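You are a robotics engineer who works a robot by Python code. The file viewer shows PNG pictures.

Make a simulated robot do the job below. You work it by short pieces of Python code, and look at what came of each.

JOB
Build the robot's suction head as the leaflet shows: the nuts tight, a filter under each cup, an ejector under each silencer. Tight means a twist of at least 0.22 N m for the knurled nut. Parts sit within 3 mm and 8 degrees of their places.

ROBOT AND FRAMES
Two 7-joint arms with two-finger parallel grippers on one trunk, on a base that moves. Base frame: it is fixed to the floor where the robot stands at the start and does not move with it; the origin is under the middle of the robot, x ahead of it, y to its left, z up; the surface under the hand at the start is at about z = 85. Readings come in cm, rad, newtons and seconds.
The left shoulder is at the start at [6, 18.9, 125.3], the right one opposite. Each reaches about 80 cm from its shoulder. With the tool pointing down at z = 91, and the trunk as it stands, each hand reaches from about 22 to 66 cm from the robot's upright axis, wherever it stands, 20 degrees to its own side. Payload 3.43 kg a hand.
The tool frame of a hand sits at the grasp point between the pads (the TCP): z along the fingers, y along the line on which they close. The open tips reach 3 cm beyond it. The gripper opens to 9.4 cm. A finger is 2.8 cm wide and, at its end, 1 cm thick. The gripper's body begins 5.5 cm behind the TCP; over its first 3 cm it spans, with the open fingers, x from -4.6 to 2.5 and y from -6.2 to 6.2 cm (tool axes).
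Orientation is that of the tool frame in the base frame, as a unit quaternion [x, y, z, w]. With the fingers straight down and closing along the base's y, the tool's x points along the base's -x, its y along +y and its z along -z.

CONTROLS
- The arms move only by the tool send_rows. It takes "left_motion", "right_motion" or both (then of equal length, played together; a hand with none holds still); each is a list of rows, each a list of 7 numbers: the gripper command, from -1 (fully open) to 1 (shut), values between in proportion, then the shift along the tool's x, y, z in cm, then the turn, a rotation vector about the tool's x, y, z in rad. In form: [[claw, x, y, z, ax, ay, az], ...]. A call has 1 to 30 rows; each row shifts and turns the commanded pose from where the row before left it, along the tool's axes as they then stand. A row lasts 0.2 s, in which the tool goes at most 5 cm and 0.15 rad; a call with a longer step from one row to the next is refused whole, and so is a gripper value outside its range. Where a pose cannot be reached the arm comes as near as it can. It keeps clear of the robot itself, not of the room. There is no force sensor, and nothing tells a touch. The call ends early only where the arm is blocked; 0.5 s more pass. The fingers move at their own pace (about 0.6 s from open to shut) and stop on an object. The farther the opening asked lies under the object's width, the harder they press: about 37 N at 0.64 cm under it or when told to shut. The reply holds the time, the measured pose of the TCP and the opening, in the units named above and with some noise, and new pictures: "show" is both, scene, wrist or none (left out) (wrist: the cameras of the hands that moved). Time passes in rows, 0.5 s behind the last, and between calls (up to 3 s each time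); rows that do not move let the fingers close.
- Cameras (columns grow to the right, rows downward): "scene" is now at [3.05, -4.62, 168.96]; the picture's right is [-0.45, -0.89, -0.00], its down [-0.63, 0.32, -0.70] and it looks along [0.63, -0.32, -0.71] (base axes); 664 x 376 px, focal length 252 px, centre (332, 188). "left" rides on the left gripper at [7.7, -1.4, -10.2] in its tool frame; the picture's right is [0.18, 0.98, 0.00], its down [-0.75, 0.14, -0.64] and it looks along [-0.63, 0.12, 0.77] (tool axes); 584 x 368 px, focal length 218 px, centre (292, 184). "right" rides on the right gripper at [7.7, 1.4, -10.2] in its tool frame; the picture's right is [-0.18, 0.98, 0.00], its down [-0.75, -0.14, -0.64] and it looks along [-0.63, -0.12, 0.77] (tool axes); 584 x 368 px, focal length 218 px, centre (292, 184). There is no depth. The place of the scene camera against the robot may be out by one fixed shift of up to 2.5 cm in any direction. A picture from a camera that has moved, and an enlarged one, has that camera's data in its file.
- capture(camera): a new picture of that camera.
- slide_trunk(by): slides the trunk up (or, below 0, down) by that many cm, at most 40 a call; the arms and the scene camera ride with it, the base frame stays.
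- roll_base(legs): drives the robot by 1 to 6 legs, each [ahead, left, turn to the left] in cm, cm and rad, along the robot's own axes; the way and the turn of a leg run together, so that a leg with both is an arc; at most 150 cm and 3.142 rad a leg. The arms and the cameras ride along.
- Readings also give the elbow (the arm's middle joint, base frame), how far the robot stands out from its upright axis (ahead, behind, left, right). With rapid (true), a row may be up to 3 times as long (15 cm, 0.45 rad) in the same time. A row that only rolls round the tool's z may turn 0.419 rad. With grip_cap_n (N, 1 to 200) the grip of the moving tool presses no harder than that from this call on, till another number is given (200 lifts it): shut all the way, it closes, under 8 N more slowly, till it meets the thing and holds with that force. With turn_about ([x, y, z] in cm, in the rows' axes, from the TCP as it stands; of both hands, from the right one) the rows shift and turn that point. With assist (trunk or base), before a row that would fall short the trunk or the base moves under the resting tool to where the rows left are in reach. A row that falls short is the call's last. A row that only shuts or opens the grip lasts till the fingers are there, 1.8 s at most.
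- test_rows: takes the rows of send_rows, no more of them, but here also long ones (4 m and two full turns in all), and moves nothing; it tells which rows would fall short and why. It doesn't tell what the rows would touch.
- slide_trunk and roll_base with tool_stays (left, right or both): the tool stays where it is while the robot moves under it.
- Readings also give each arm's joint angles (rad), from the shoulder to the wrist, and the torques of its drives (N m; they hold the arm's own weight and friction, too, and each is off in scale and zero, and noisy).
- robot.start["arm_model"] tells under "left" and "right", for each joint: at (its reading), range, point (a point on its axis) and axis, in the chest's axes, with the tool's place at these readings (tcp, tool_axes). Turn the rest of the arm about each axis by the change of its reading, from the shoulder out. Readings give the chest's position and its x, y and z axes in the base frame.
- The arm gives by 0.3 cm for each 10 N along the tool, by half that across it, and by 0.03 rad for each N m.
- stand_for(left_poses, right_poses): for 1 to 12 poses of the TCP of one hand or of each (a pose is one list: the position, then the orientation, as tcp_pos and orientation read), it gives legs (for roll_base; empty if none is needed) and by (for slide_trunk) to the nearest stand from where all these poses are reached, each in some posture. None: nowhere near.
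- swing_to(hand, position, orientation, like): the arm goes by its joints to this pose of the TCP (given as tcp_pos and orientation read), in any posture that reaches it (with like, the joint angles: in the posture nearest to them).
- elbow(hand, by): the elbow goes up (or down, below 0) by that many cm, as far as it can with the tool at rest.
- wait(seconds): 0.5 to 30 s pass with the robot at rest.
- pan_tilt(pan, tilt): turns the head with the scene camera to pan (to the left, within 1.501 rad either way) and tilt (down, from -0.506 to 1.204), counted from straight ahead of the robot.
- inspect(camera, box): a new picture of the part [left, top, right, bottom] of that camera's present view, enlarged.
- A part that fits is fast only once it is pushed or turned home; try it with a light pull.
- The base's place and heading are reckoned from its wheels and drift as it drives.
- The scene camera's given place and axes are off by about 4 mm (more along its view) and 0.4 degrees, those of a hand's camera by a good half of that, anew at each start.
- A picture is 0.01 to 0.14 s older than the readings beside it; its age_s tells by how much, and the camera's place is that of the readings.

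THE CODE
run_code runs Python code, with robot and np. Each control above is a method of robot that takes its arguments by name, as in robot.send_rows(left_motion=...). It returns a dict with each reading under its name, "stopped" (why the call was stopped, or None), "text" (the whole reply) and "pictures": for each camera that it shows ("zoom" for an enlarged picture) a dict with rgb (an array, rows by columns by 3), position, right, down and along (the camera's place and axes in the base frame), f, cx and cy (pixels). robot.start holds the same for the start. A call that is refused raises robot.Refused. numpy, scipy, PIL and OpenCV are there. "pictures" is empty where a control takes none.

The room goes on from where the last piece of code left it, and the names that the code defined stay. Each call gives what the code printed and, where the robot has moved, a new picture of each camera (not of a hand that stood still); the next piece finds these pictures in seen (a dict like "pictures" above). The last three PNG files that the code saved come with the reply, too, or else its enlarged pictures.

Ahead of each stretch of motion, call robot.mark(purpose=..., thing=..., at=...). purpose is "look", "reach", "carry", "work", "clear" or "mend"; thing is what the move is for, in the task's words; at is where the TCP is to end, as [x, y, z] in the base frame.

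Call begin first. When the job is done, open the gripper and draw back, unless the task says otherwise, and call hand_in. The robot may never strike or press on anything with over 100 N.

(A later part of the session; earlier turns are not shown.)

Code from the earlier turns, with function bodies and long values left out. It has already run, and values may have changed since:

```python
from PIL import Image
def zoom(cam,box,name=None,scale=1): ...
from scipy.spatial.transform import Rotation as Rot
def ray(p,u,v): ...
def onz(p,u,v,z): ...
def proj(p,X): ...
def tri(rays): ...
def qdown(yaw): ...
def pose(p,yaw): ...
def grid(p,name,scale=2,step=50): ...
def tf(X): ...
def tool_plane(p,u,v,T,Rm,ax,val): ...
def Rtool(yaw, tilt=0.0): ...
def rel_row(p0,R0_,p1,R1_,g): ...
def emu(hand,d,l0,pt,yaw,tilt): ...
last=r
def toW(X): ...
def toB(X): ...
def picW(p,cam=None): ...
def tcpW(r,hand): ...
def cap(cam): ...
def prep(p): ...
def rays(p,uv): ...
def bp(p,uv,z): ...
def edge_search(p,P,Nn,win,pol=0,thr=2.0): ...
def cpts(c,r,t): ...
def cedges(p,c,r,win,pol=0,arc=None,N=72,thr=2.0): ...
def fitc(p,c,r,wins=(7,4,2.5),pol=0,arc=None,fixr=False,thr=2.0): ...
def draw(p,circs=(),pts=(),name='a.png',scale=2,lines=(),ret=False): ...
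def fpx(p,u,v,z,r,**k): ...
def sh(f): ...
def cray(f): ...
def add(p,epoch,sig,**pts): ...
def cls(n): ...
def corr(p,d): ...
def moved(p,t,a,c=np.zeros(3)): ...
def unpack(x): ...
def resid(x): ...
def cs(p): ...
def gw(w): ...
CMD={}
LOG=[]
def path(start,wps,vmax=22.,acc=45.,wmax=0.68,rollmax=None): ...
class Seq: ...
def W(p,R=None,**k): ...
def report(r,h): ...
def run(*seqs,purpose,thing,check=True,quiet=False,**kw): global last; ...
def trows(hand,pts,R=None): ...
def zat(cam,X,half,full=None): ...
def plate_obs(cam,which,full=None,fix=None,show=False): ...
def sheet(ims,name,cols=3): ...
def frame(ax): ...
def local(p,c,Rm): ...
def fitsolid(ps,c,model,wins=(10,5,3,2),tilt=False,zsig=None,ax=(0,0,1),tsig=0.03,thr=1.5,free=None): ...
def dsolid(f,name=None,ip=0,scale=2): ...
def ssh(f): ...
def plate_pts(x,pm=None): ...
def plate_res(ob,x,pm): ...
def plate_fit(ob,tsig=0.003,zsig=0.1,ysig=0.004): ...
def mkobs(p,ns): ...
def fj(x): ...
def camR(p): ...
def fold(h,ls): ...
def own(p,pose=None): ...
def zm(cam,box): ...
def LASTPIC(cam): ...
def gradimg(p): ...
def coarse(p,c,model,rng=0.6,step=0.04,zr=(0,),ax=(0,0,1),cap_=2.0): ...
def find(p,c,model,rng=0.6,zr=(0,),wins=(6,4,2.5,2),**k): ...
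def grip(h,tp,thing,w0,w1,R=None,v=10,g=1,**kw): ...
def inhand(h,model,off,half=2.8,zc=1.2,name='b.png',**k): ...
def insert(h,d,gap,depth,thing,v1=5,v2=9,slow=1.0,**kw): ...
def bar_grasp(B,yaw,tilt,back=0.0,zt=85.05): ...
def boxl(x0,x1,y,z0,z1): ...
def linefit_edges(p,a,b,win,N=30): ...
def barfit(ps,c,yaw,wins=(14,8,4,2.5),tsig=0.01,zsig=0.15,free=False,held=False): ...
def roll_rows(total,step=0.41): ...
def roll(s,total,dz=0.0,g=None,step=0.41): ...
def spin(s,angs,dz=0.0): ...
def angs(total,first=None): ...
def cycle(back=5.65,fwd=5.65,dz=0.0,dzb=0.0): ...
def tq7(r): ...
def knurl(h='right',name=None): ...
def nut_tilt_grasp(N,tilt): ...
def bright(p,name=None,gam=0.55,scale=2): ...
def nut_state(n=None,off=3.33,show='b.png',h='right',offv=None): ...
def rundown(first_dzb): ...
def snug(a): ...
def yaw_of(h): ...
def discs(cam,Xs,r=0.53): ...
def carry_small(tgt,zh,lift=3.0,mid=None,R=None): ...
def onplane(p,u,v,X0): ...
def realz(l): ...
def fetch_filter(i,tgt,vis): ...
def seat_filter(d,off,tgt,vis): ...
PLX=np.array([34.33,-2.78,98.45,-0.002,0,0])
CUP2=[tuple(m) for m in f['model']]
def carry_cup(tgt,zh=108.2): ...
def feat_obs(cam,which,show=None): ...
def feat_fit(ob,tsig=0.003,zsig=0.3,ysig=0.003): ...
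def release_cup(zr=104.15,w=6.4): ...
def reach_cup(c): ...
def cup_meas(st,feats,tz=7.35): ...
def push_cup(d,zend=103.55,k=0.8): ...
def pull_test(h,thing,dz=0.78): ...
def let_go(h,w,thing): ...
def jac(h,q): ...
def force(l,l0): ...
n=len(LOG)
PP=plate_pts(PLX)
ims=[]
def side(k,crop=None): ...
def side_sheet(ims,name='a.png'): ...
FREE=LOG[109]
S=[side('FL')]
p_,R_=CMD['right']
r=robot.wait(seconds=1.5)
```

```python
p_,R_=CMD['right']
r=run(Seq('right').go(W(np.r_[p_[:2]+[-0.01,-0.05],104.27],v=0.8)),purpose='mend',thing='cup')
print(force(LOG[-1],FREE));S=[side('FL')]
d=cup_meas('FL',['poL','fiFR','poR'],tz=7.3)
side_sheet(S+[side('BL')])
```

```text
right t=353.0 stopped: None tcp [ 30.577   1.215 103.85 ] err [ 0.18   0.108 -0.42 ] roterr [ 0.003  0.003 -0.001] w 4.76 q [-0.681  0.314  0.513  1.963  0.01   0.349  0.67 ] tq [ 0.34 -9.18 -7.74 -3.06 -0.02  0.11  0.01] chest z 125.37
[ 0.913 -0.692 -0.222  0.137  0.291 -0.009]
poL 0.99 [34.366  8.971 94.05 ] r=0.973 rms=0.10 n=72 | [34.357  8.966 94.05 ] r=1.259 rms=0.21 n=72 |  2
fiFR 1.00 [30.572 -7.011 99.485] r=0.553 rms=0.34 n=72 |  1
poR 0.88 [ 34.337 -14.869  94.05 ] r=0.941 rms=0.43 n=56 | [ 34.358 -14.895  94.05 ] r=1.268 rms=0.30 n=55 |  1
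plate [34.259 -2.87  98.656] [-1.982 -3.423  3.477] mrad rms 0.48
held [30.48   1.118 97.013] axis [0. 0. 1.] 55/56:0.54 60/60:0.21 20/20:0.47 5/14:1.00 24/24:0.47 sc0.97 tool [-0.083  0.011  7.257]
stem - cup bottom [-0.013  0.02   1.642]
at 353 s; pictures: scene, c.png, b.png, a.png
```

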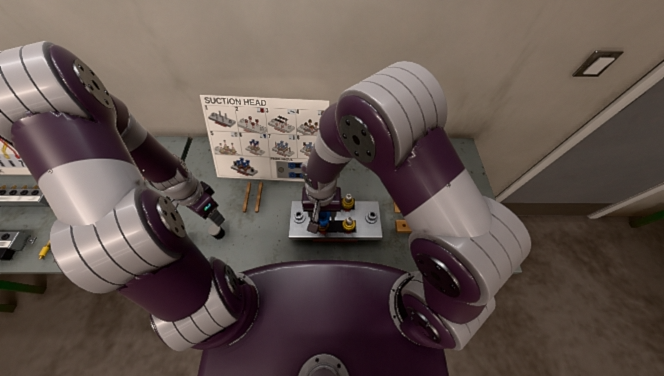

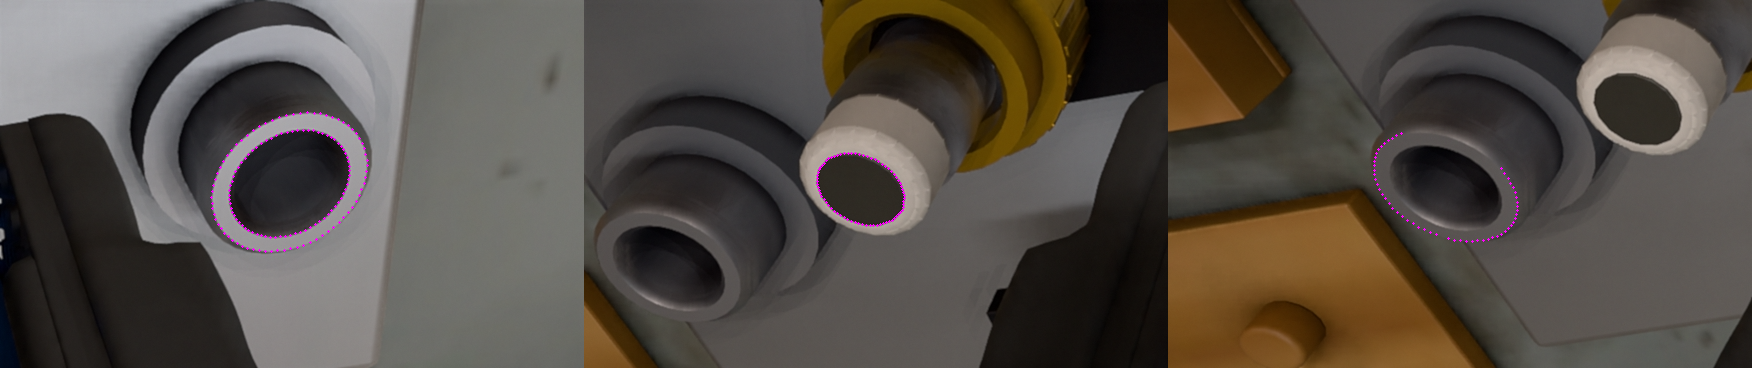

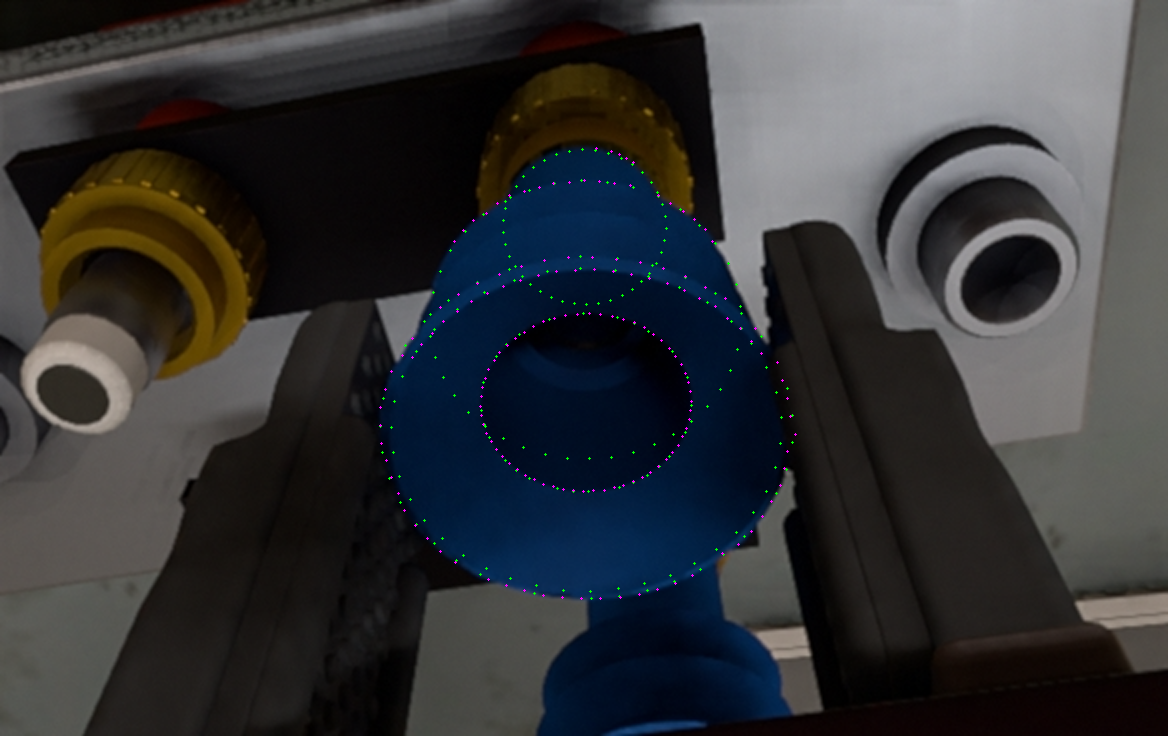

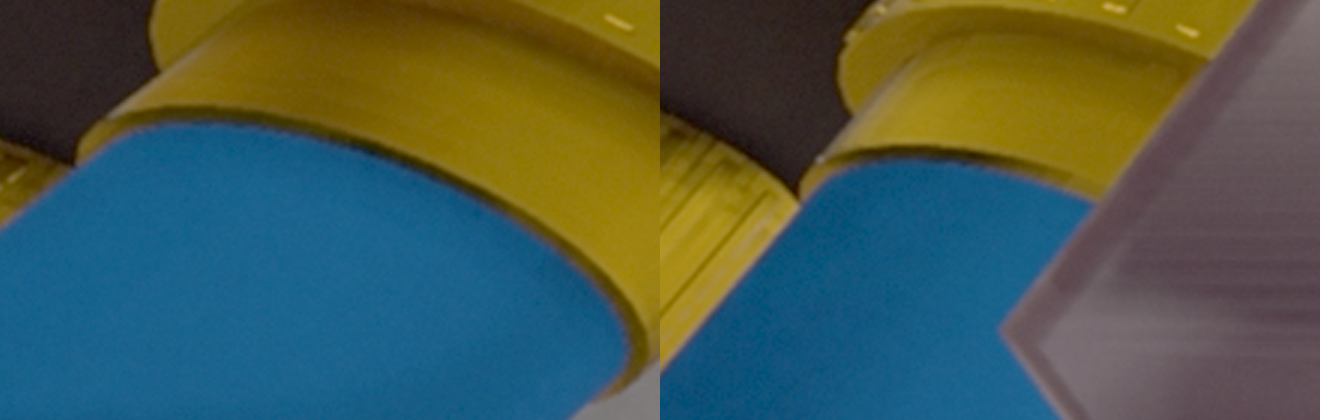

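```python
p_,R_=CMD['right']
r=run(Seq('right').go(W(np.r_[p_[:2],104.52],v=0.6)),purpose='work',thing='cup')
print(force(LOG[-1],FREE));S=[side('FL')]
d=cup_meas('FL',['poL','fiFR','poR'],tz=7.3)
side_sheet(S+[side('BL')])
```

```text
right t=353.8 stopped: None tcp [ 30.51    1.262 104.23 ] err [ 0.113  0.156 -0.29 ] roterr [ 0.003  0.003 -0.001] w 4.76 q [-0.679  0.307  0.51   1.965  0.012  0.356  0.668] tq [ 0.38 -9.34 -8.03 -3.35  0.05  0.08 -0.06] chest z 125.39
[ 1.798 -0.432  0.196  0.407  0.689  0.064]
poL 0.99 [34.364  8.976 94.05 ] r=0.972 rms=0.10 n=72 | [34.354  8.971 94.05 ] r=1.257 rms=0.22 n=72 |  2
fiFR 1.00 [30.571 -6.983 99.485] r=0.552 rms=0.34 n=72 |  1
poR 0.89 [ 34.331 -14.853  94.05 ] r=0.944 rms=0.47 n=55 | [ 34.366 -14.868  94.05 ] r=1.266 rms=0.30 n=55 |  1
plate [34.268 -2.856 98.639] [-1.722 -3.732  2.496] mrad rms 0.47
held [30.485  1.117 97.253] axis [0. 0. 1.] 56/56:0.53 60/60:0.21 21/21:0.58 3/13:0.99 24/24:0.52 sc0.97 tool [-0.088  0.01   7.267]
stem - cup bottom [-0.01   0.034  1.38 ]
at 354 s; pictures: scene, c.png, b.png, a.png
```

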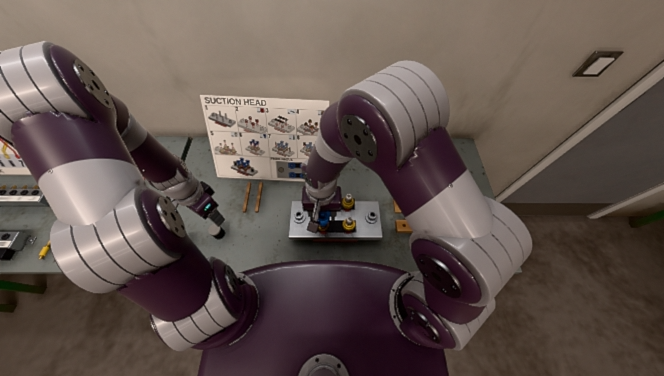

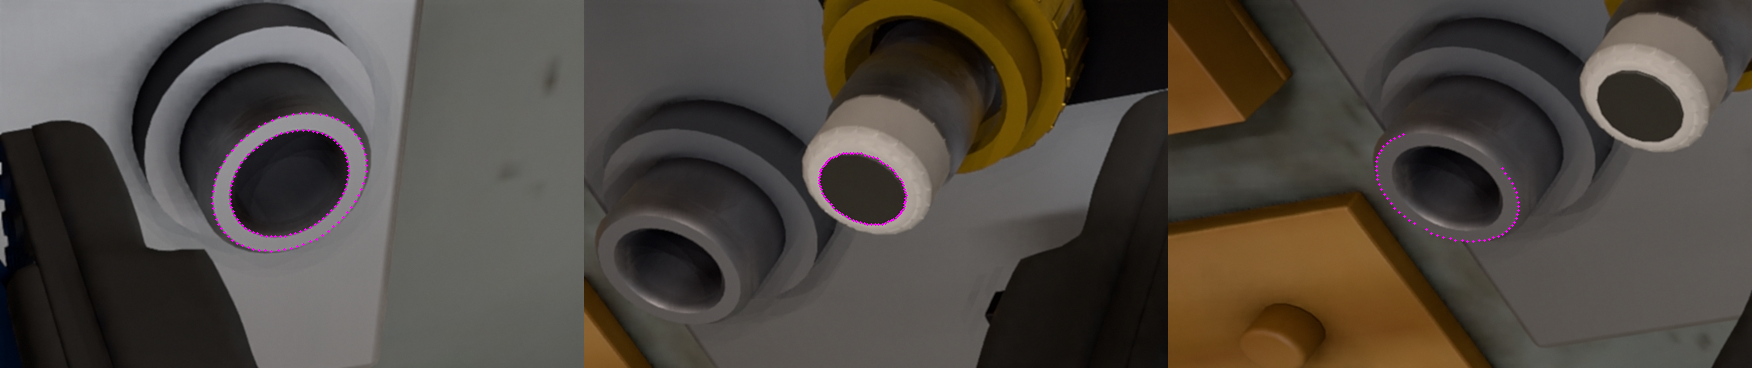

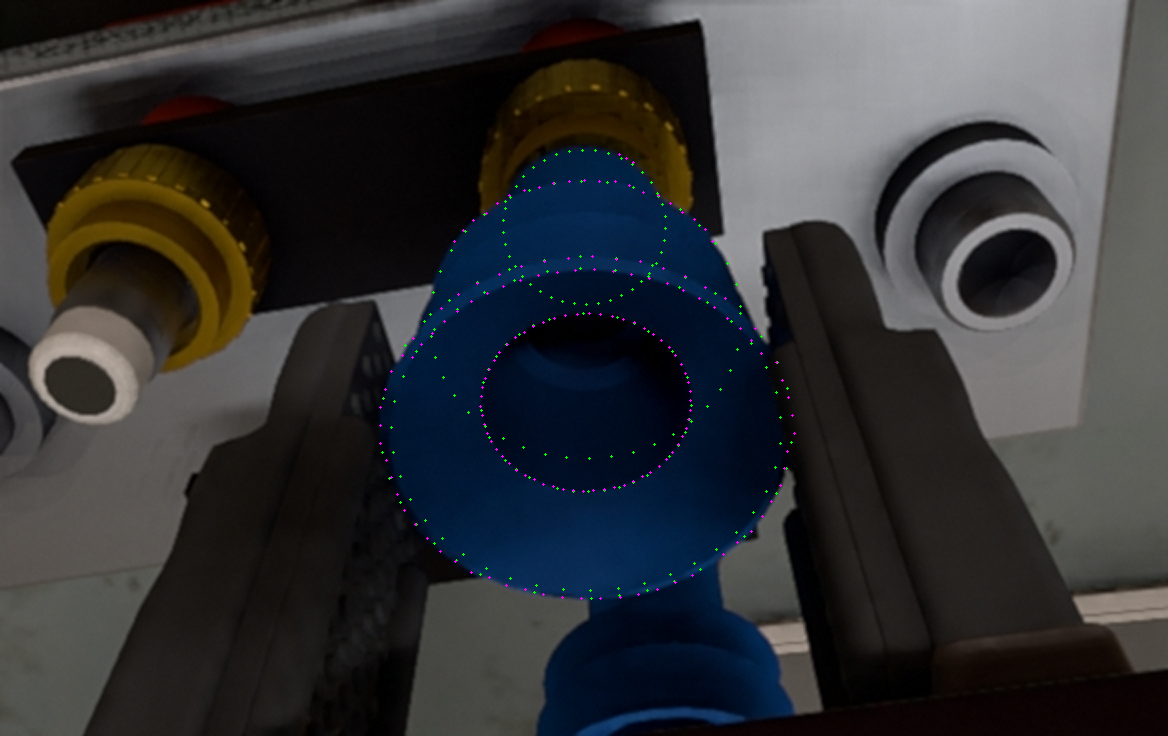

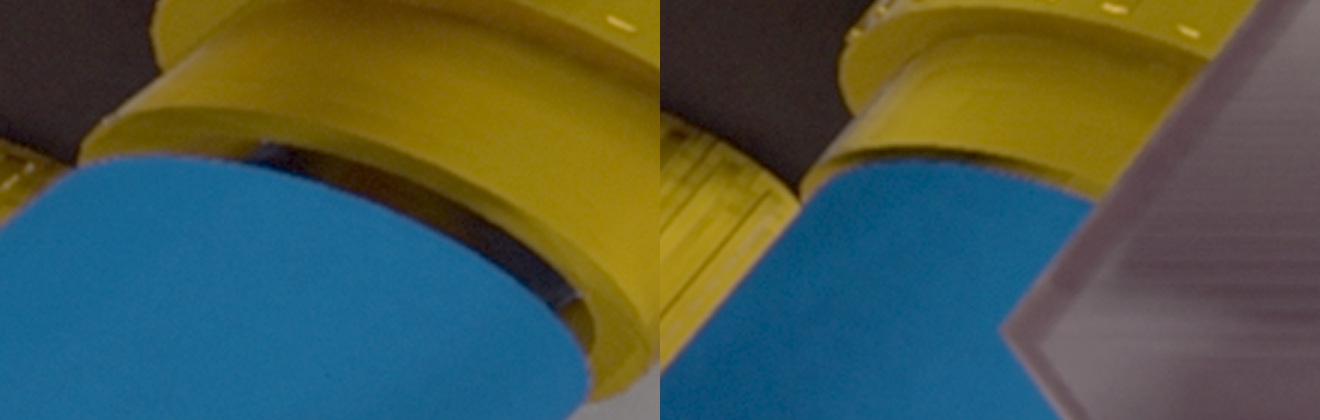

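```python
z=robot.inspect(camera='scene',box=[200,92,330,184])['pictures']['zoom'];bright(z,'a.png',gam=0.9)
z=robot.inspect(camera='scene',box=[205,125,316,187])['pictures']['zoom'];bright(z,'b.png',gam=0.9)
z=robot.inspect(camera='right',box=[420,170,584,368])['pictures']['zoom'];im=bright(z,gam=0.7);Image.fromarray(im[::-1,::-1]).save('c.png')
```

```text
at 354 s; pictures: a.png, b.png, c.png
```

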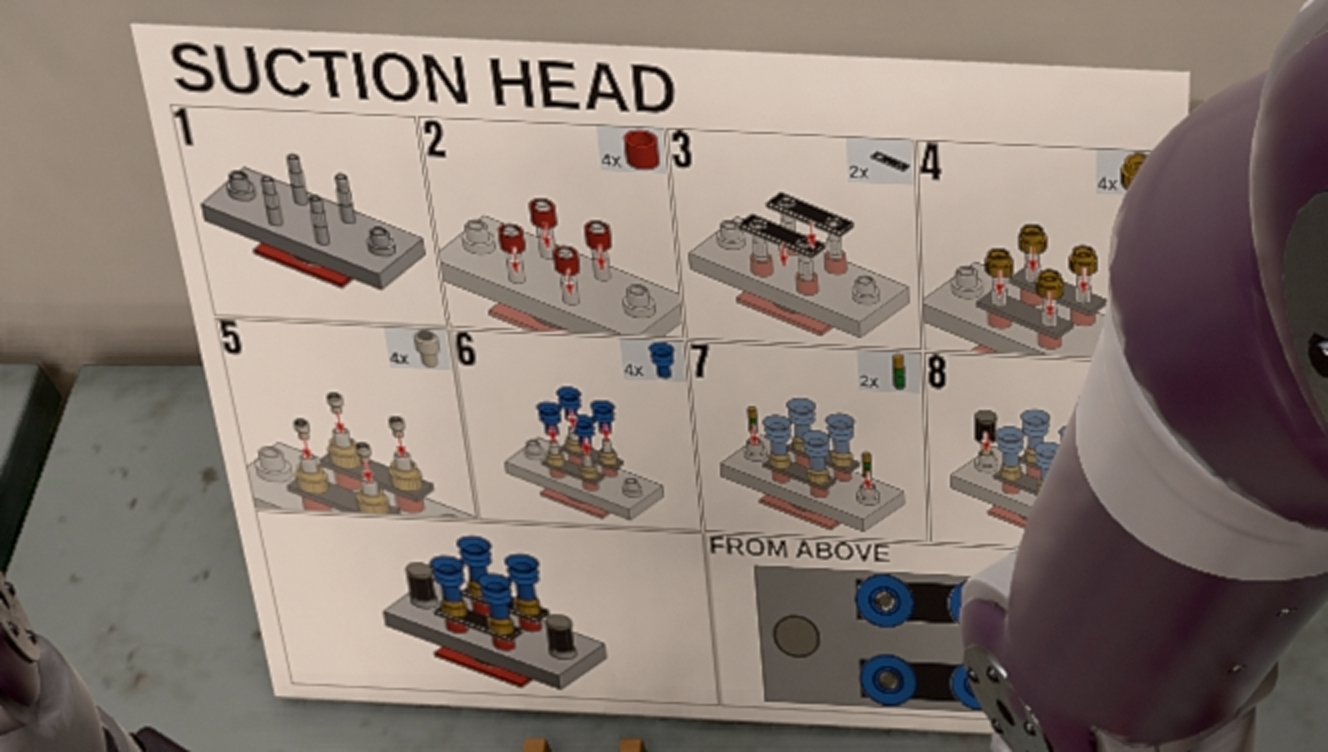

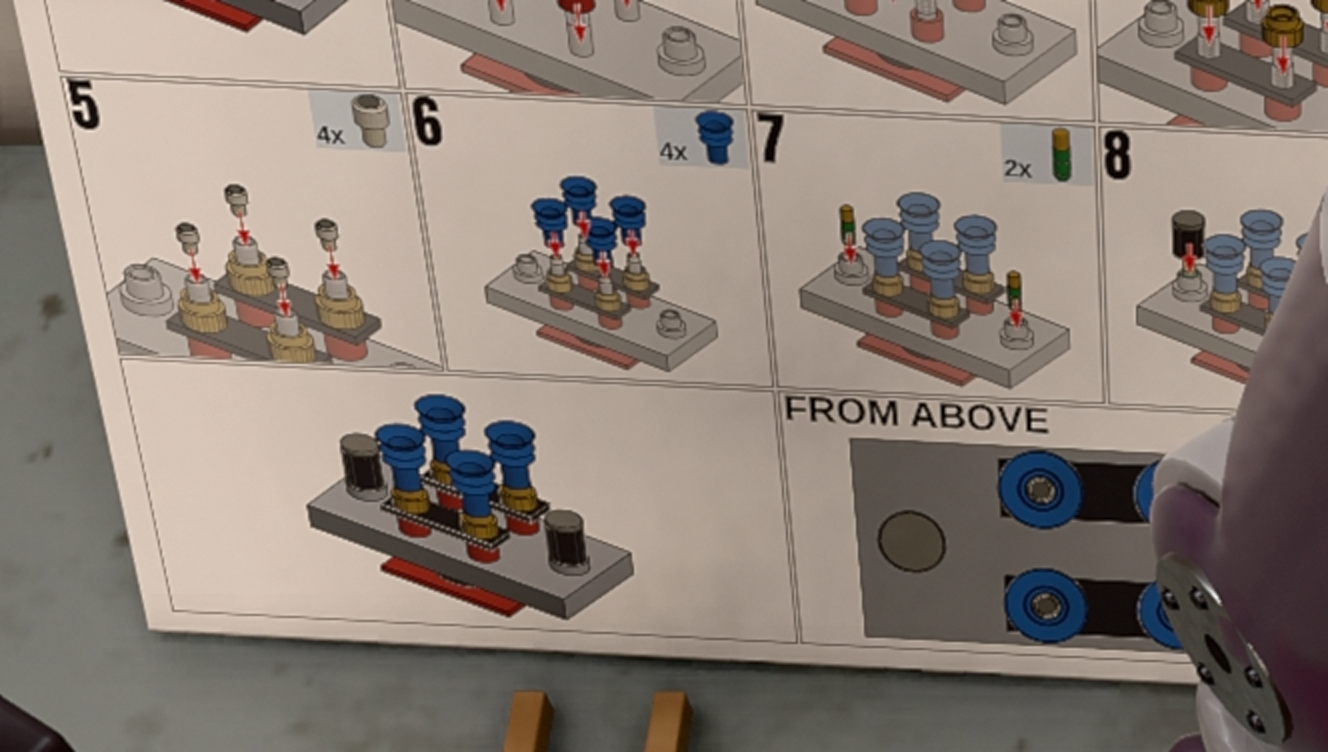

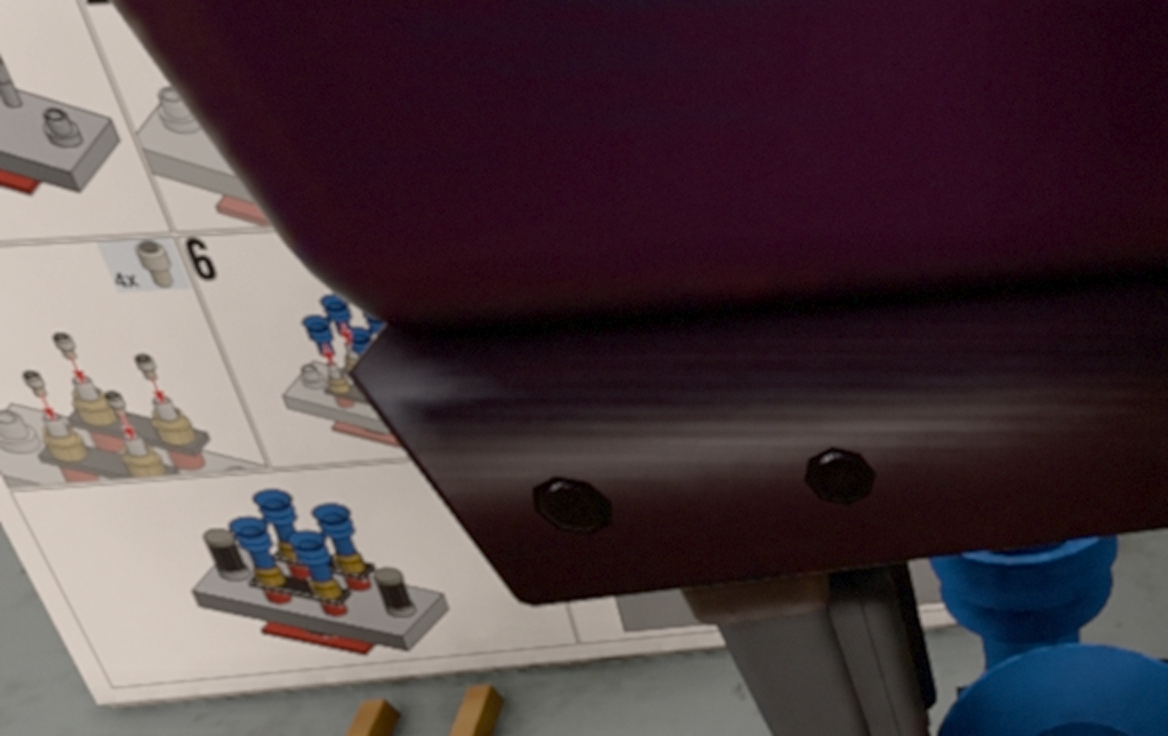

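```python
p_,R_=CMD['right']
r=run(Seq('right').go(W(np.r_[p_[:2]+[0.03,0.03],102.9],v=3)),purpose='mend',thing='cup')
print(force(LOG[-1],FREE));S=[side('FL')]
p_,R_=CMD['right'];c=p_+R_.apply([0,0,7.2]);zh=zat('right',c+np.array([0,0,4.5]),4.5)
f=find(zh,c,CUP2,tilt=True,tsig=0.2);print(ssh(f),R_.inv().apply(f['c']-p_));dsolid(f,'b.png')
side_sheet(S+[side('BL')])
```

```text
right t=355.0 stopped: None tcp [ 30.503   1.178 103.36 ] err [0.076 0.041 0.46 ] roterr [ 0.003 -0.007  0.006] w 4.7 q [-0.684  0.326  0.522  1.955 -0.003  0.328  0.679] tq [ 0.29 -3.56 -2.32 -1.22  0.11 -0.52  0.18] chest z 125.4
[  0.502  -0.156 -21.516   0.384  -0.392  -0.178]
[30.393  1.119 96.098] axis [0.015 0.005 1.   ] 51/58:0.54 60/60:0.12 21/21:0.44 14/14:0.37 24/24:0.21 sc0.90 [ 0.034 -0.017  6.802]
at 355 s; pictures: scene, right, b.png, a.png
```

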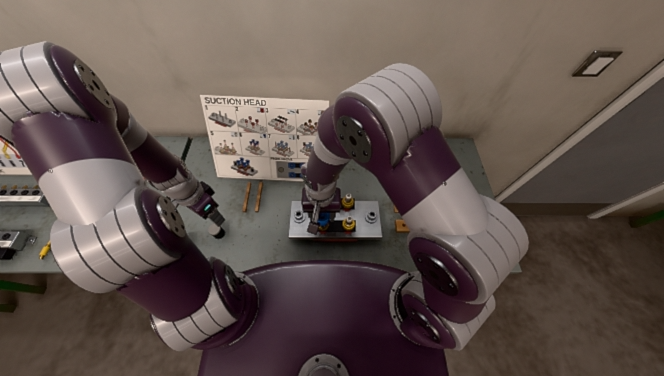

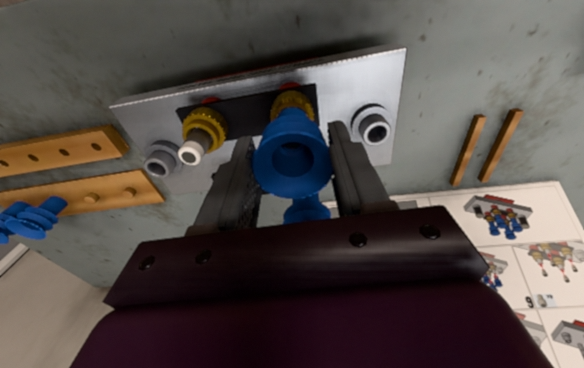

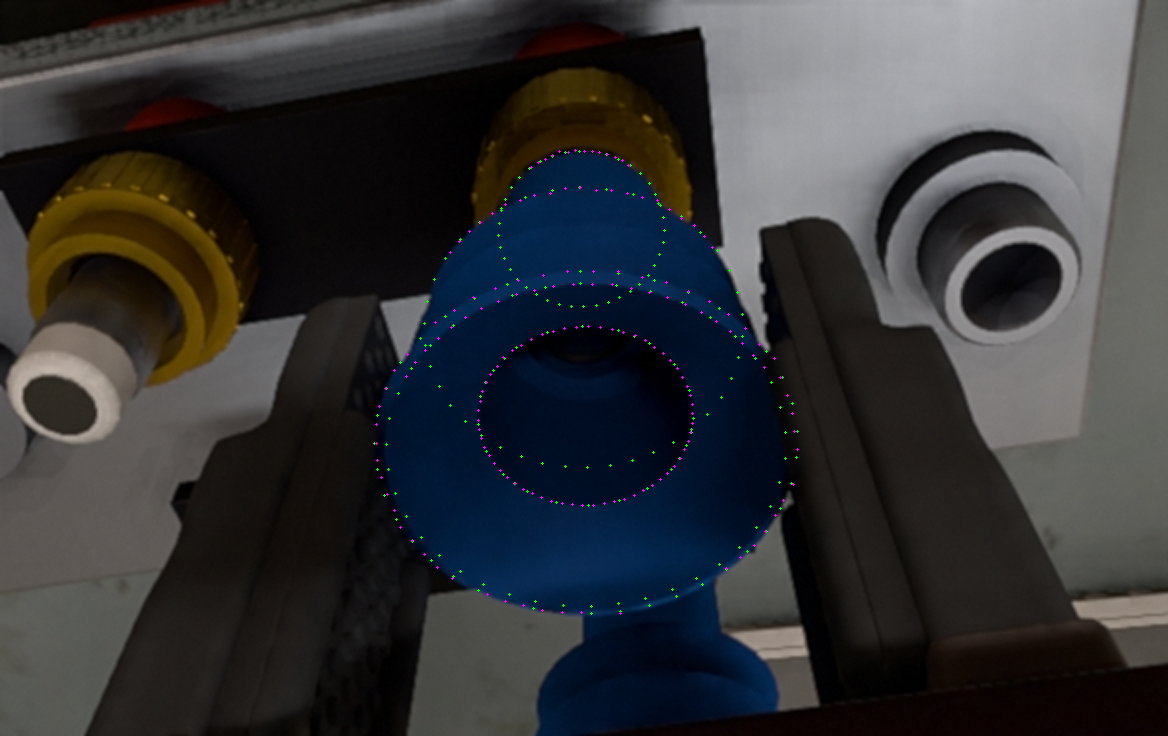

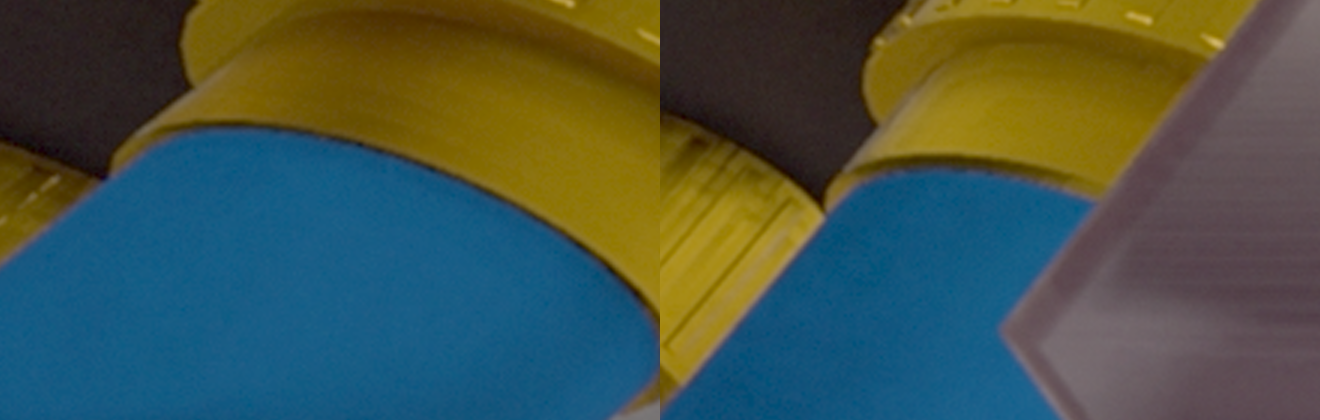

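```python
p_,R_=CMD['right']
r=run(Seq('right').go(W(np.r_[p_[:2],104.08],v=3)),purpose='work',thing='cup')
print(force(LOG[-1],FREE));S=[side('FL')]
d=cup_meas('FL',['poL','fiFR','poR'],tz=6.85)
side_sheet(S+[side('BL')])
```

```text
right t=356.0 stopped: None tcp [ 30.492   1.221 103.74 ] err [ 0.066  0.084 -0.34 ] roterr [ 0.003 -0.003 -0.001] w 4.71 q [-0.682  0.318  0.517  1.96   0.002  0.344  0.681] tq [ 0.41 -9.9  -8.26 -2.92  0.01  0.01  0.06] chest z 125.28
[-0.672 -2.055  2.21   0.437 -0.14  -0.059]
poL 0.99 [34.344  9.011 94.05 ] r=0.972 rms=0.13 n=72 | [34.334  9.006 94.05 ] r=1.258 rms=0.21 n=72 |  2
fiFR 1.00 [30.531 -6.953 99.485] r=0.551 rms=0.32 n=72 |  1
poR 0.88 [ 34.253 -14.773  94.05 ] r=0.935 rms=0.46 n=54 | [ 34.274 -14.8    94.05 ] r=1.264 rms=0.30 n=56 |  1
plate [34.24  -2.837 98.619] [-3.323 -1.181  6.57 ] mrad rms 0.46
held [30.511  1.143 97.22 ] axis [ 0. -0.  1.] 50/56:0.47 60/60:0.15 19/19:0.58 2/5:1.17 24/24:0.61 sc0.98 tool [-0.084  0.006  6.86 ]
stem - cup bottom [-0.058  0.033  1.42 ]
at 356 s; pictures: scene, right, c.png, b.png, a.png
```

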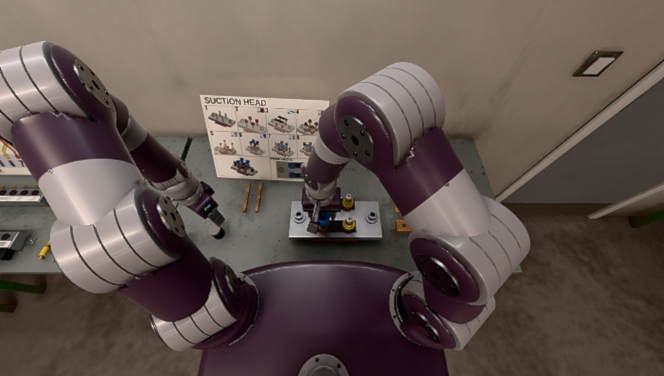

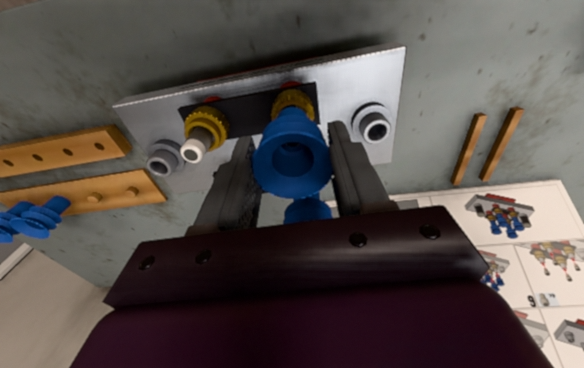

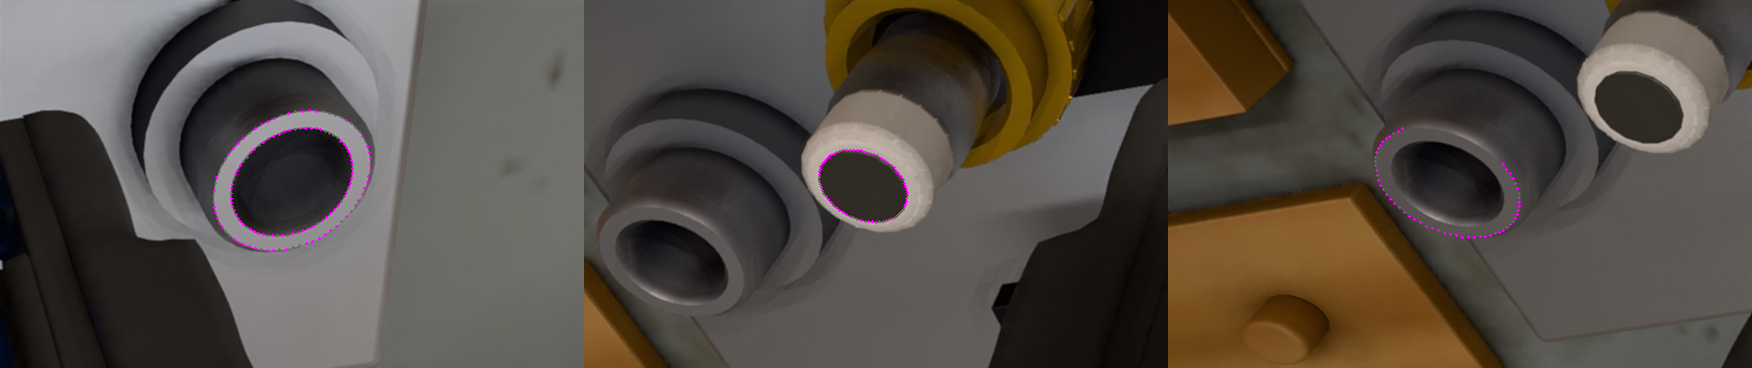

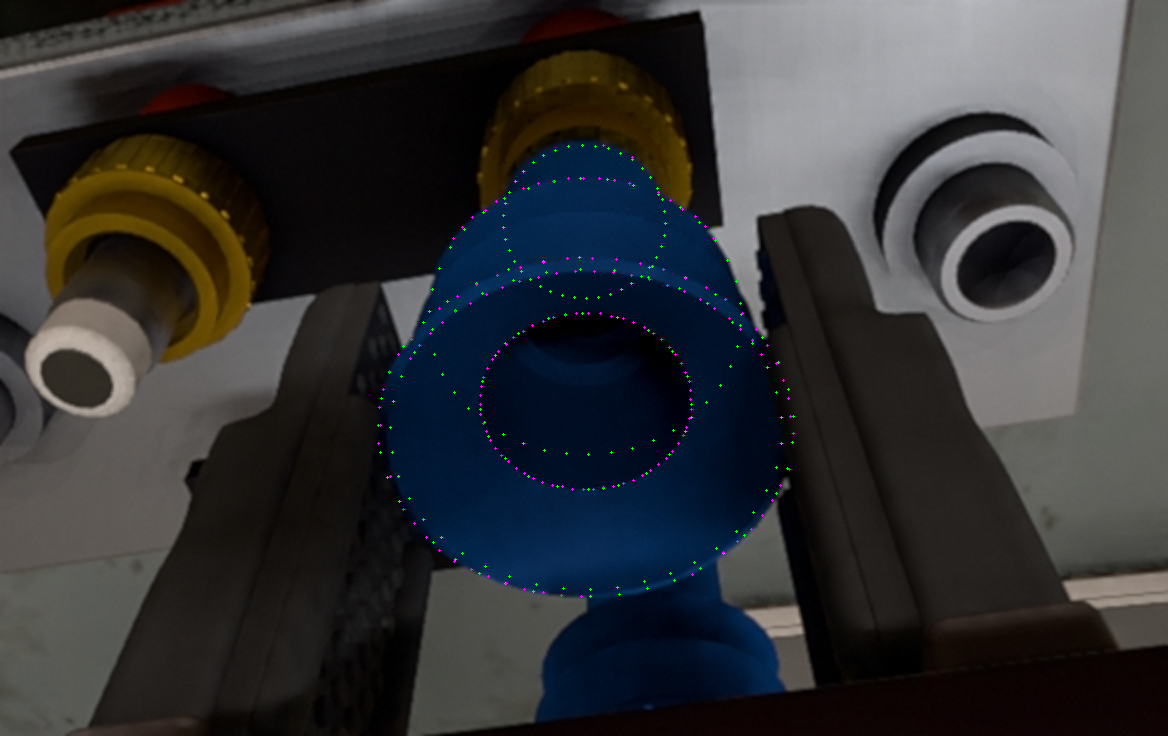

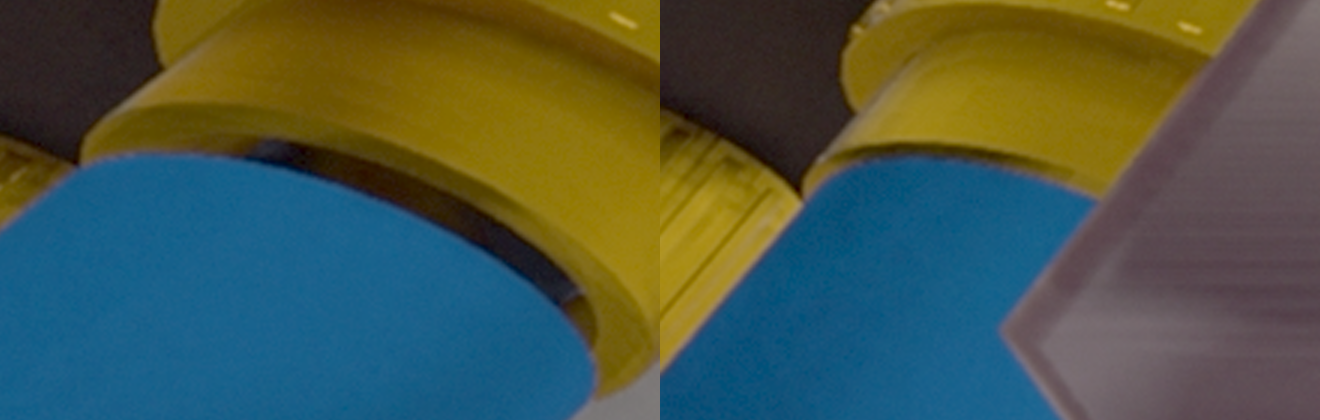

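```python
p_,R_=CMD['right'];xy=p_[:2]+[0.03,0.0]
run(Seq('right').go(W(np.r_[p_[:2],103.82],v=3)).hold(1,g=gw(5.6)),purpose='mend',thing='cup')
s=Seq('right').go(W(np.r_[xy,106.8],v=12)).hold(1,g=gw(3.9))
r=run(s,purpose='mend',thing='cup');FREE2=LOG[-1]
S=[side('FL')]
ob=feat_obs('right',['poL','fiFR','poR']);pts,x=feat_fit(ob)
c=pts['stFL']+[0,0,-1.65];zh=zat('right',c+[0,0,4.5],4.5)
f=find(zh,c,CUP2,tilt=True,tsig=0.2);print(ssh(f),f['c']-pts['stFL'],'rim rel tcp',f['c']+[0,0,6.175]-CMD['right'][0]);dsolid(f,'b.png')
side_sheet(S+[side('BL')])
zl=zat('left',PP['stFL']+[0,0,4.5],4);bright(zl,'c.png')
```

```text
right t=356.7 stopped: None tcp [ 30.557   1.329 103.48 ] err [ 0.13   0.193 -0.34 ] roterr [ 0.     0.    -0.001] w 5.62 q [-0.682  0.326  0.518  1.955  0.     0.34   0.681] tq [-0.05 -9.95 -7.64 -2.62  0.04 -0.03  0.01] chest z 125.29
right t=358.2 stopped: None tcp [ 30.633   1.395 106.44 ] err [ 0.176  0.258 -0.36 ] roterr [ 0.     0.    -0.001] w 3.87 q [-0.682  0.257  0.475  1.979  0.     0.429  0.681] tq [ 0.54 -9.06 -7.46 -3.06  0.04  0.01  0.  ] chest z 125.29
poL 1.00 [34.246  8.933 94.05 ] r=0.966 rms=0.15 n=72 | [34.236  8.927 94.05 ] r=1.253 rms=0.18 n=72 |  2
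fiFR 1.00 [30.419 -6.915 99.485] r=0.544 rms=0.25 n=72 |  1
poR 0.92 [ 34.138 -14.703  94.05 ] r=0.930 rms=0.47 n=52 | [ 34.166 -14.719  94.05 ] r=1.255 rms=0.29 n=54 |  1
plate [34.2   -2.889 98.502] [-2.751  0.634  4.798] mrad rms 0.39
[30.343  1.107 96.952] axis [ 0.006 -0.002  1.   ] 48/48:0.57 60/60:0.28 20/20:0.54 14/14:0.28 24/24:0.22 sc0.92 [-0.068 -0.014 -1.571] rim rel tcp [-0.114 -0.03  -3.673]
at 358 s; pictures: scene, right, b.png, a.png, c.png
```

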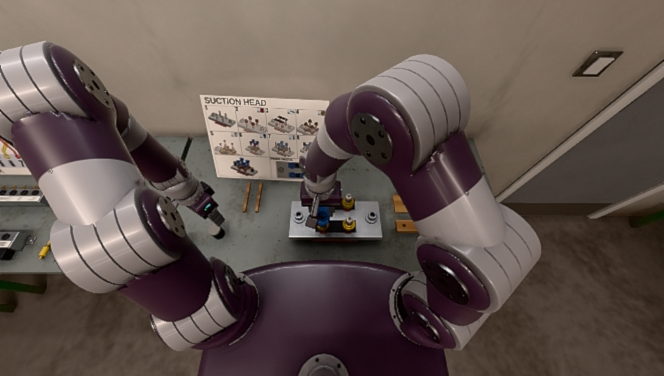

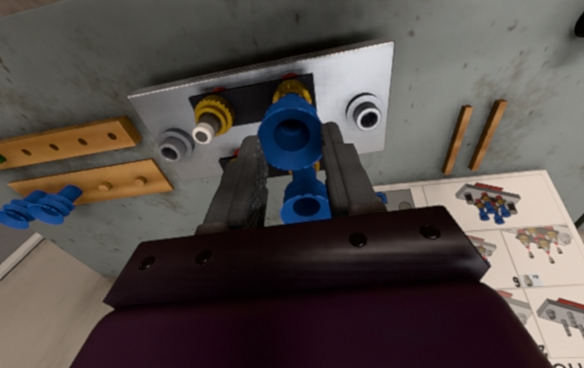

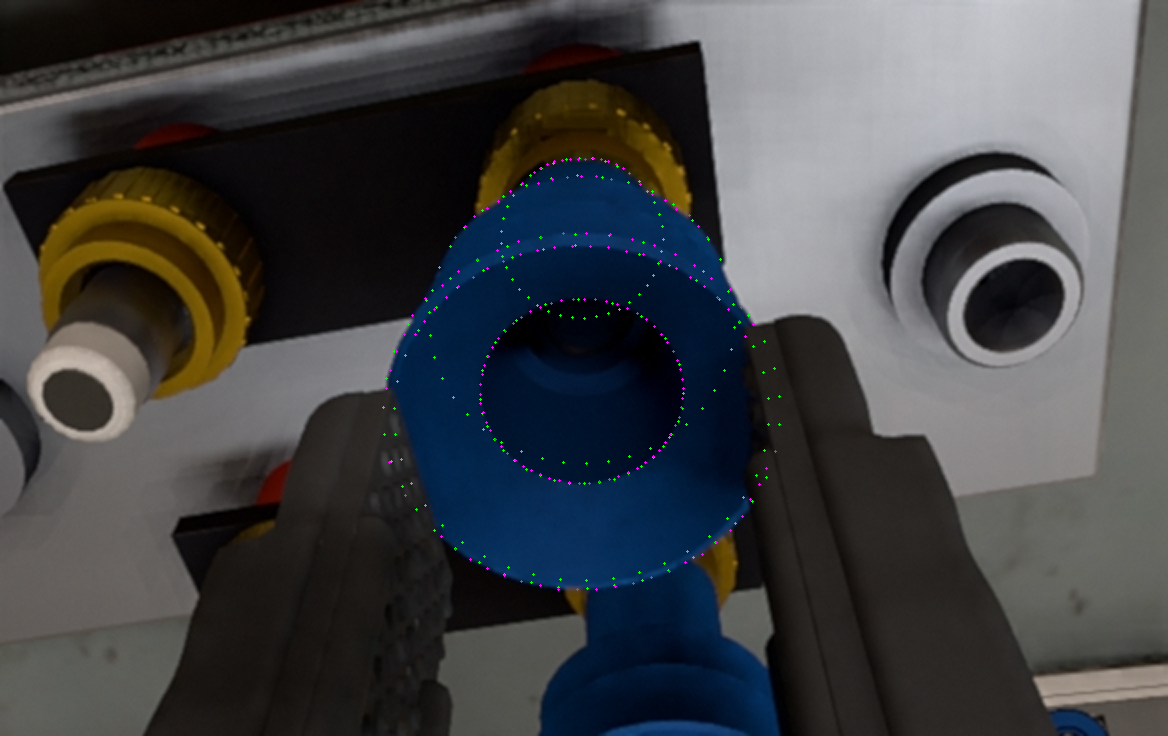

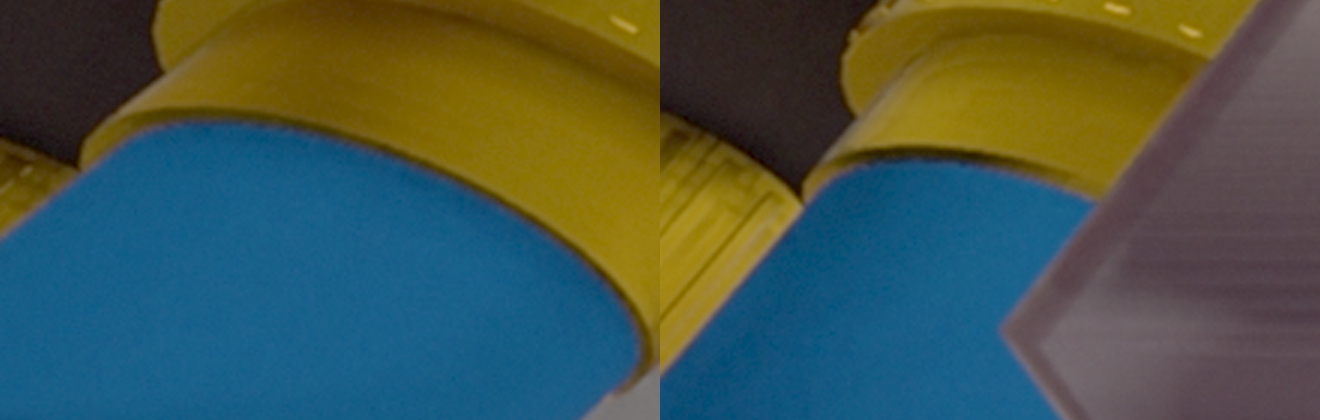

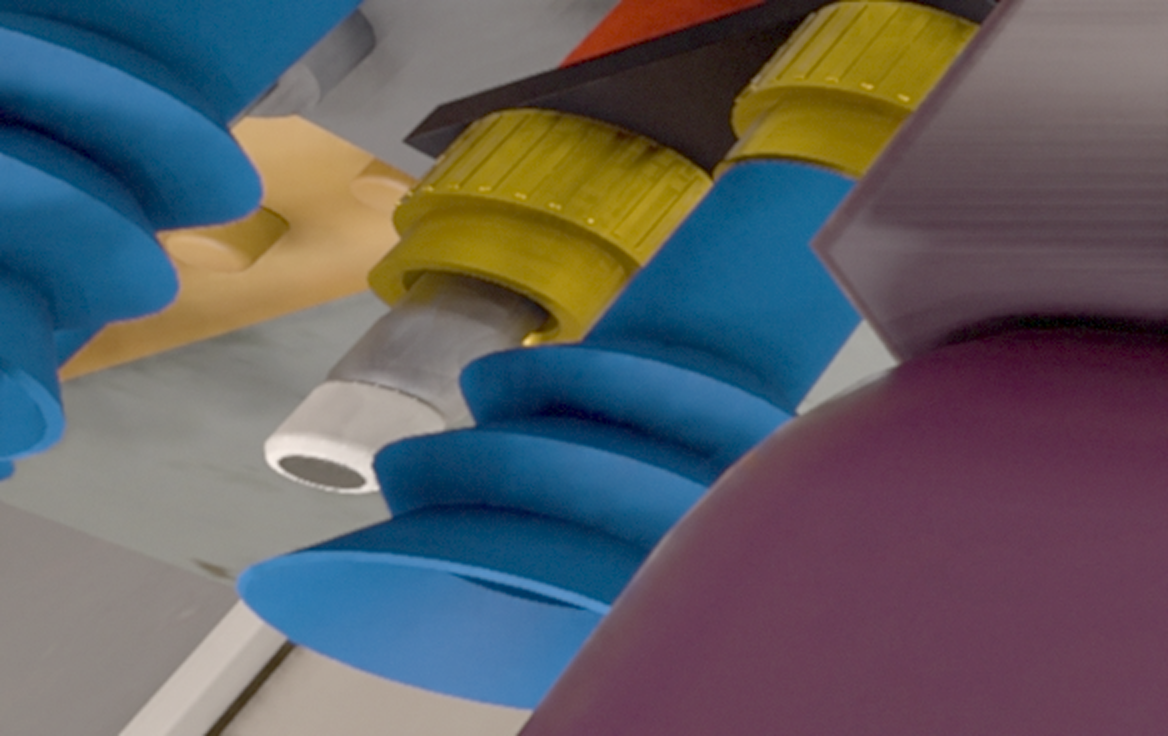

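```python
p_,R_=CMD['right'];xy=p_[:2]+[-0.08,-0.02]
r=run(Seq('right').go(W(np.r_[xy,106.2],v=5,b=0.1),W(np.r_[xy,104.95],v=3)),purpose='work',thing='cup')
print(force(LOG[-1],FREE2));S=[side('FL')]
ob=feat_obs('right',['poL','fiFR','poR']);pts,x=feat_fit(ob)
c=pts['stFL']+[0,0,-1.65];zh=zat('right',c+[0,0,4.5],4.5)
f=find(zh,c,CUP2,tilt=True,tsig=0.2);print(ssh(f),f['c']-pts['stFL'],'rim rel tcp',f['c']+[0,0,6.175]-CMD['right'][0]);dsolid(f,'b.png')
side_sheet(S+[side('BL')])
```

```text
right t=359.2 stopped: None tcp [ 30.39    1.278 105.73 ] err [0.014 0.162 0.78 ] roterr [-0.001 -0.003  0.001] w 3.87 q [-0.684  0.276  0.489  1.972 -0.009  0.401  0.693] tq [-0.7   1.29  1.85 -0.2   0.24 -0.78  0.1 ] chest z 125.44
[  1.685   6.761 -37.401  -0.667  -0.147  -0.104]
poL 0.52 [33.932  8.519 94.05 ] r=0.961 rms=0.41 n=12 | [33.665  8.648 94.05 ] r=1.188 rms=0.23 n=72 |  0
fiFR 0.90 [29.957 -6.269 99.485] r=0.508 rms=0.24 n=72 |  0
poR 0.48 [ 34.749 -14.945  94.05 ] r=0.909 rms=0.07 n=4 | [ 34.781 -15.053  94.05 ] r=1.235 rms=0.47 n=8 |  0
Traceback (most recent call last):
  File "code129", line 4, in <module>
    ob=feat_obs('right',['poL','fiFR','poR']);pts,x=feat_fit(ob)
                                                    ~~~~~~~~^^^^
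  File "code102", line 24, in feat_fit
    o=least_squares(lambda x:np.r_[res(x)/3,(x[2]-PLX[2])/zsig*0.25,(x[3]-PLX[3])/ysig*0.25,x[4:6]/tsig*0.25],PLX,loss='soft_l1',f_scale=0.3)
  File "code102", line 24, in <lambda>
    o=least_squares(lambda x:np.r_[res(x)/3,(x[2]-PLX[2])/zsig*0.25,(x[3]-PLX[3])/ysig*0.25,x[4:6]/tsig*0.25],PLX,loss='soft_l1',f_scale=0.3)
                                   ~~~^^^
  File "code102", line 23, in res
    return np.concatenate(out)
           ~~~~~~~~~~~~~~^^^^^
ValueError: need at least one array to concatenate
at 359 s; pictures: scene, right, 809_zoom.png, 810_zoom.png, 811_zoom.png
```

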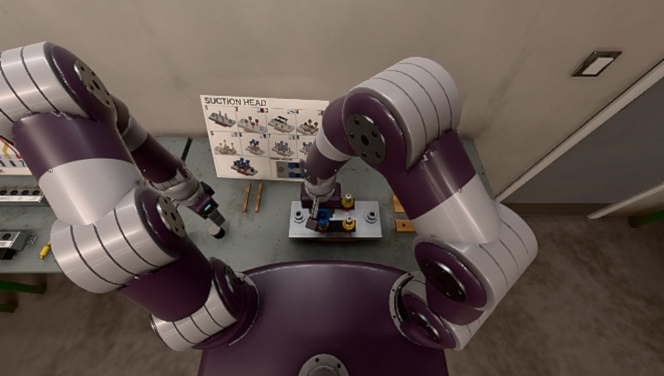

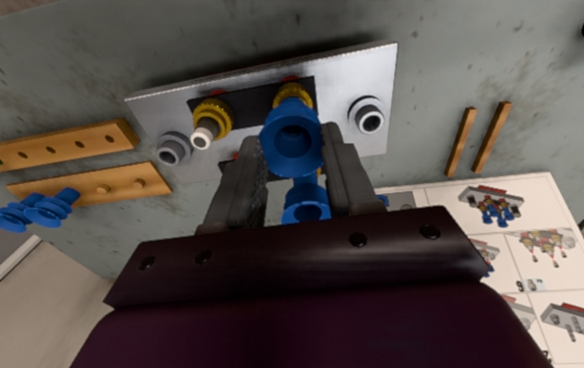

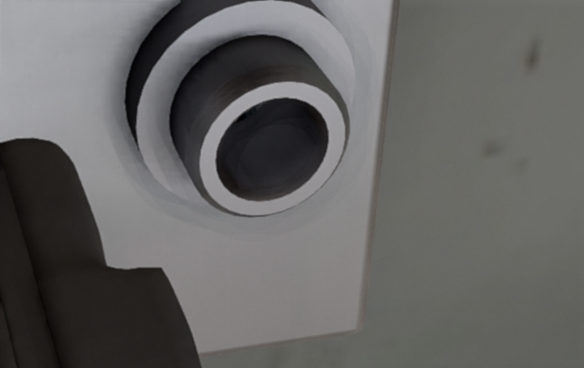

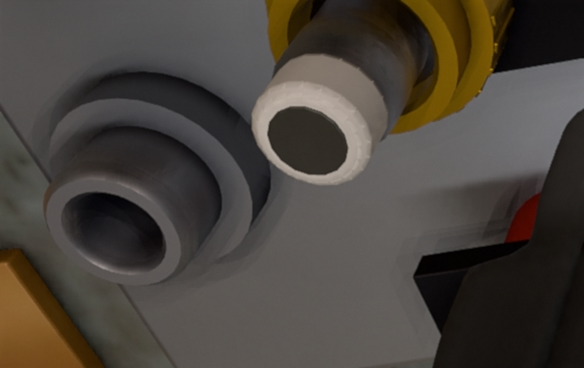

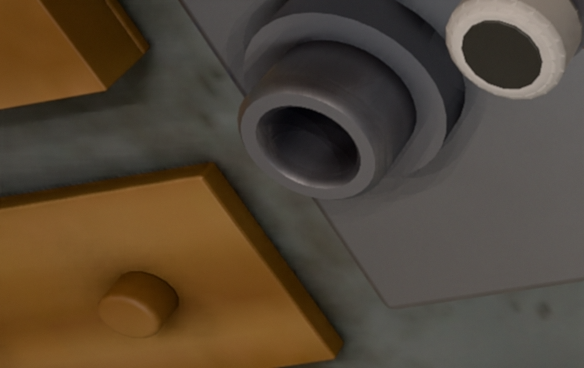

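```python
S=[side('FL'),side('BL')];side_sheet(S)
zl=zat('left',PP['stFL']+[0,0,-1.0],2.5);bright(zl,'c.png')
p_,R_=CMD['right'];c=p_+[0,0,-3-6.175];zh=zat('right',c+[0,0,4.5],4.5)
f=find(zh,c,CUP2,tilt=True,tsig=0.2);print(ssh(f),'rim rel tcp',f['c']+[0,0,6.175]-CMD['right'][0]);dsolid(f,'b.png')
```

```text
[30.343  1.149 95.884] axis [ 0.012 -0.002  1.   ] 42/42:0.58 60/60:0.27 20/20:0.58 14/14:0.15 24/24:0.32 sc0.91 rim rel tcp [-0.034  0.033 -2.891]
at 359 s; pictures: a.png, c.png, b.png
```

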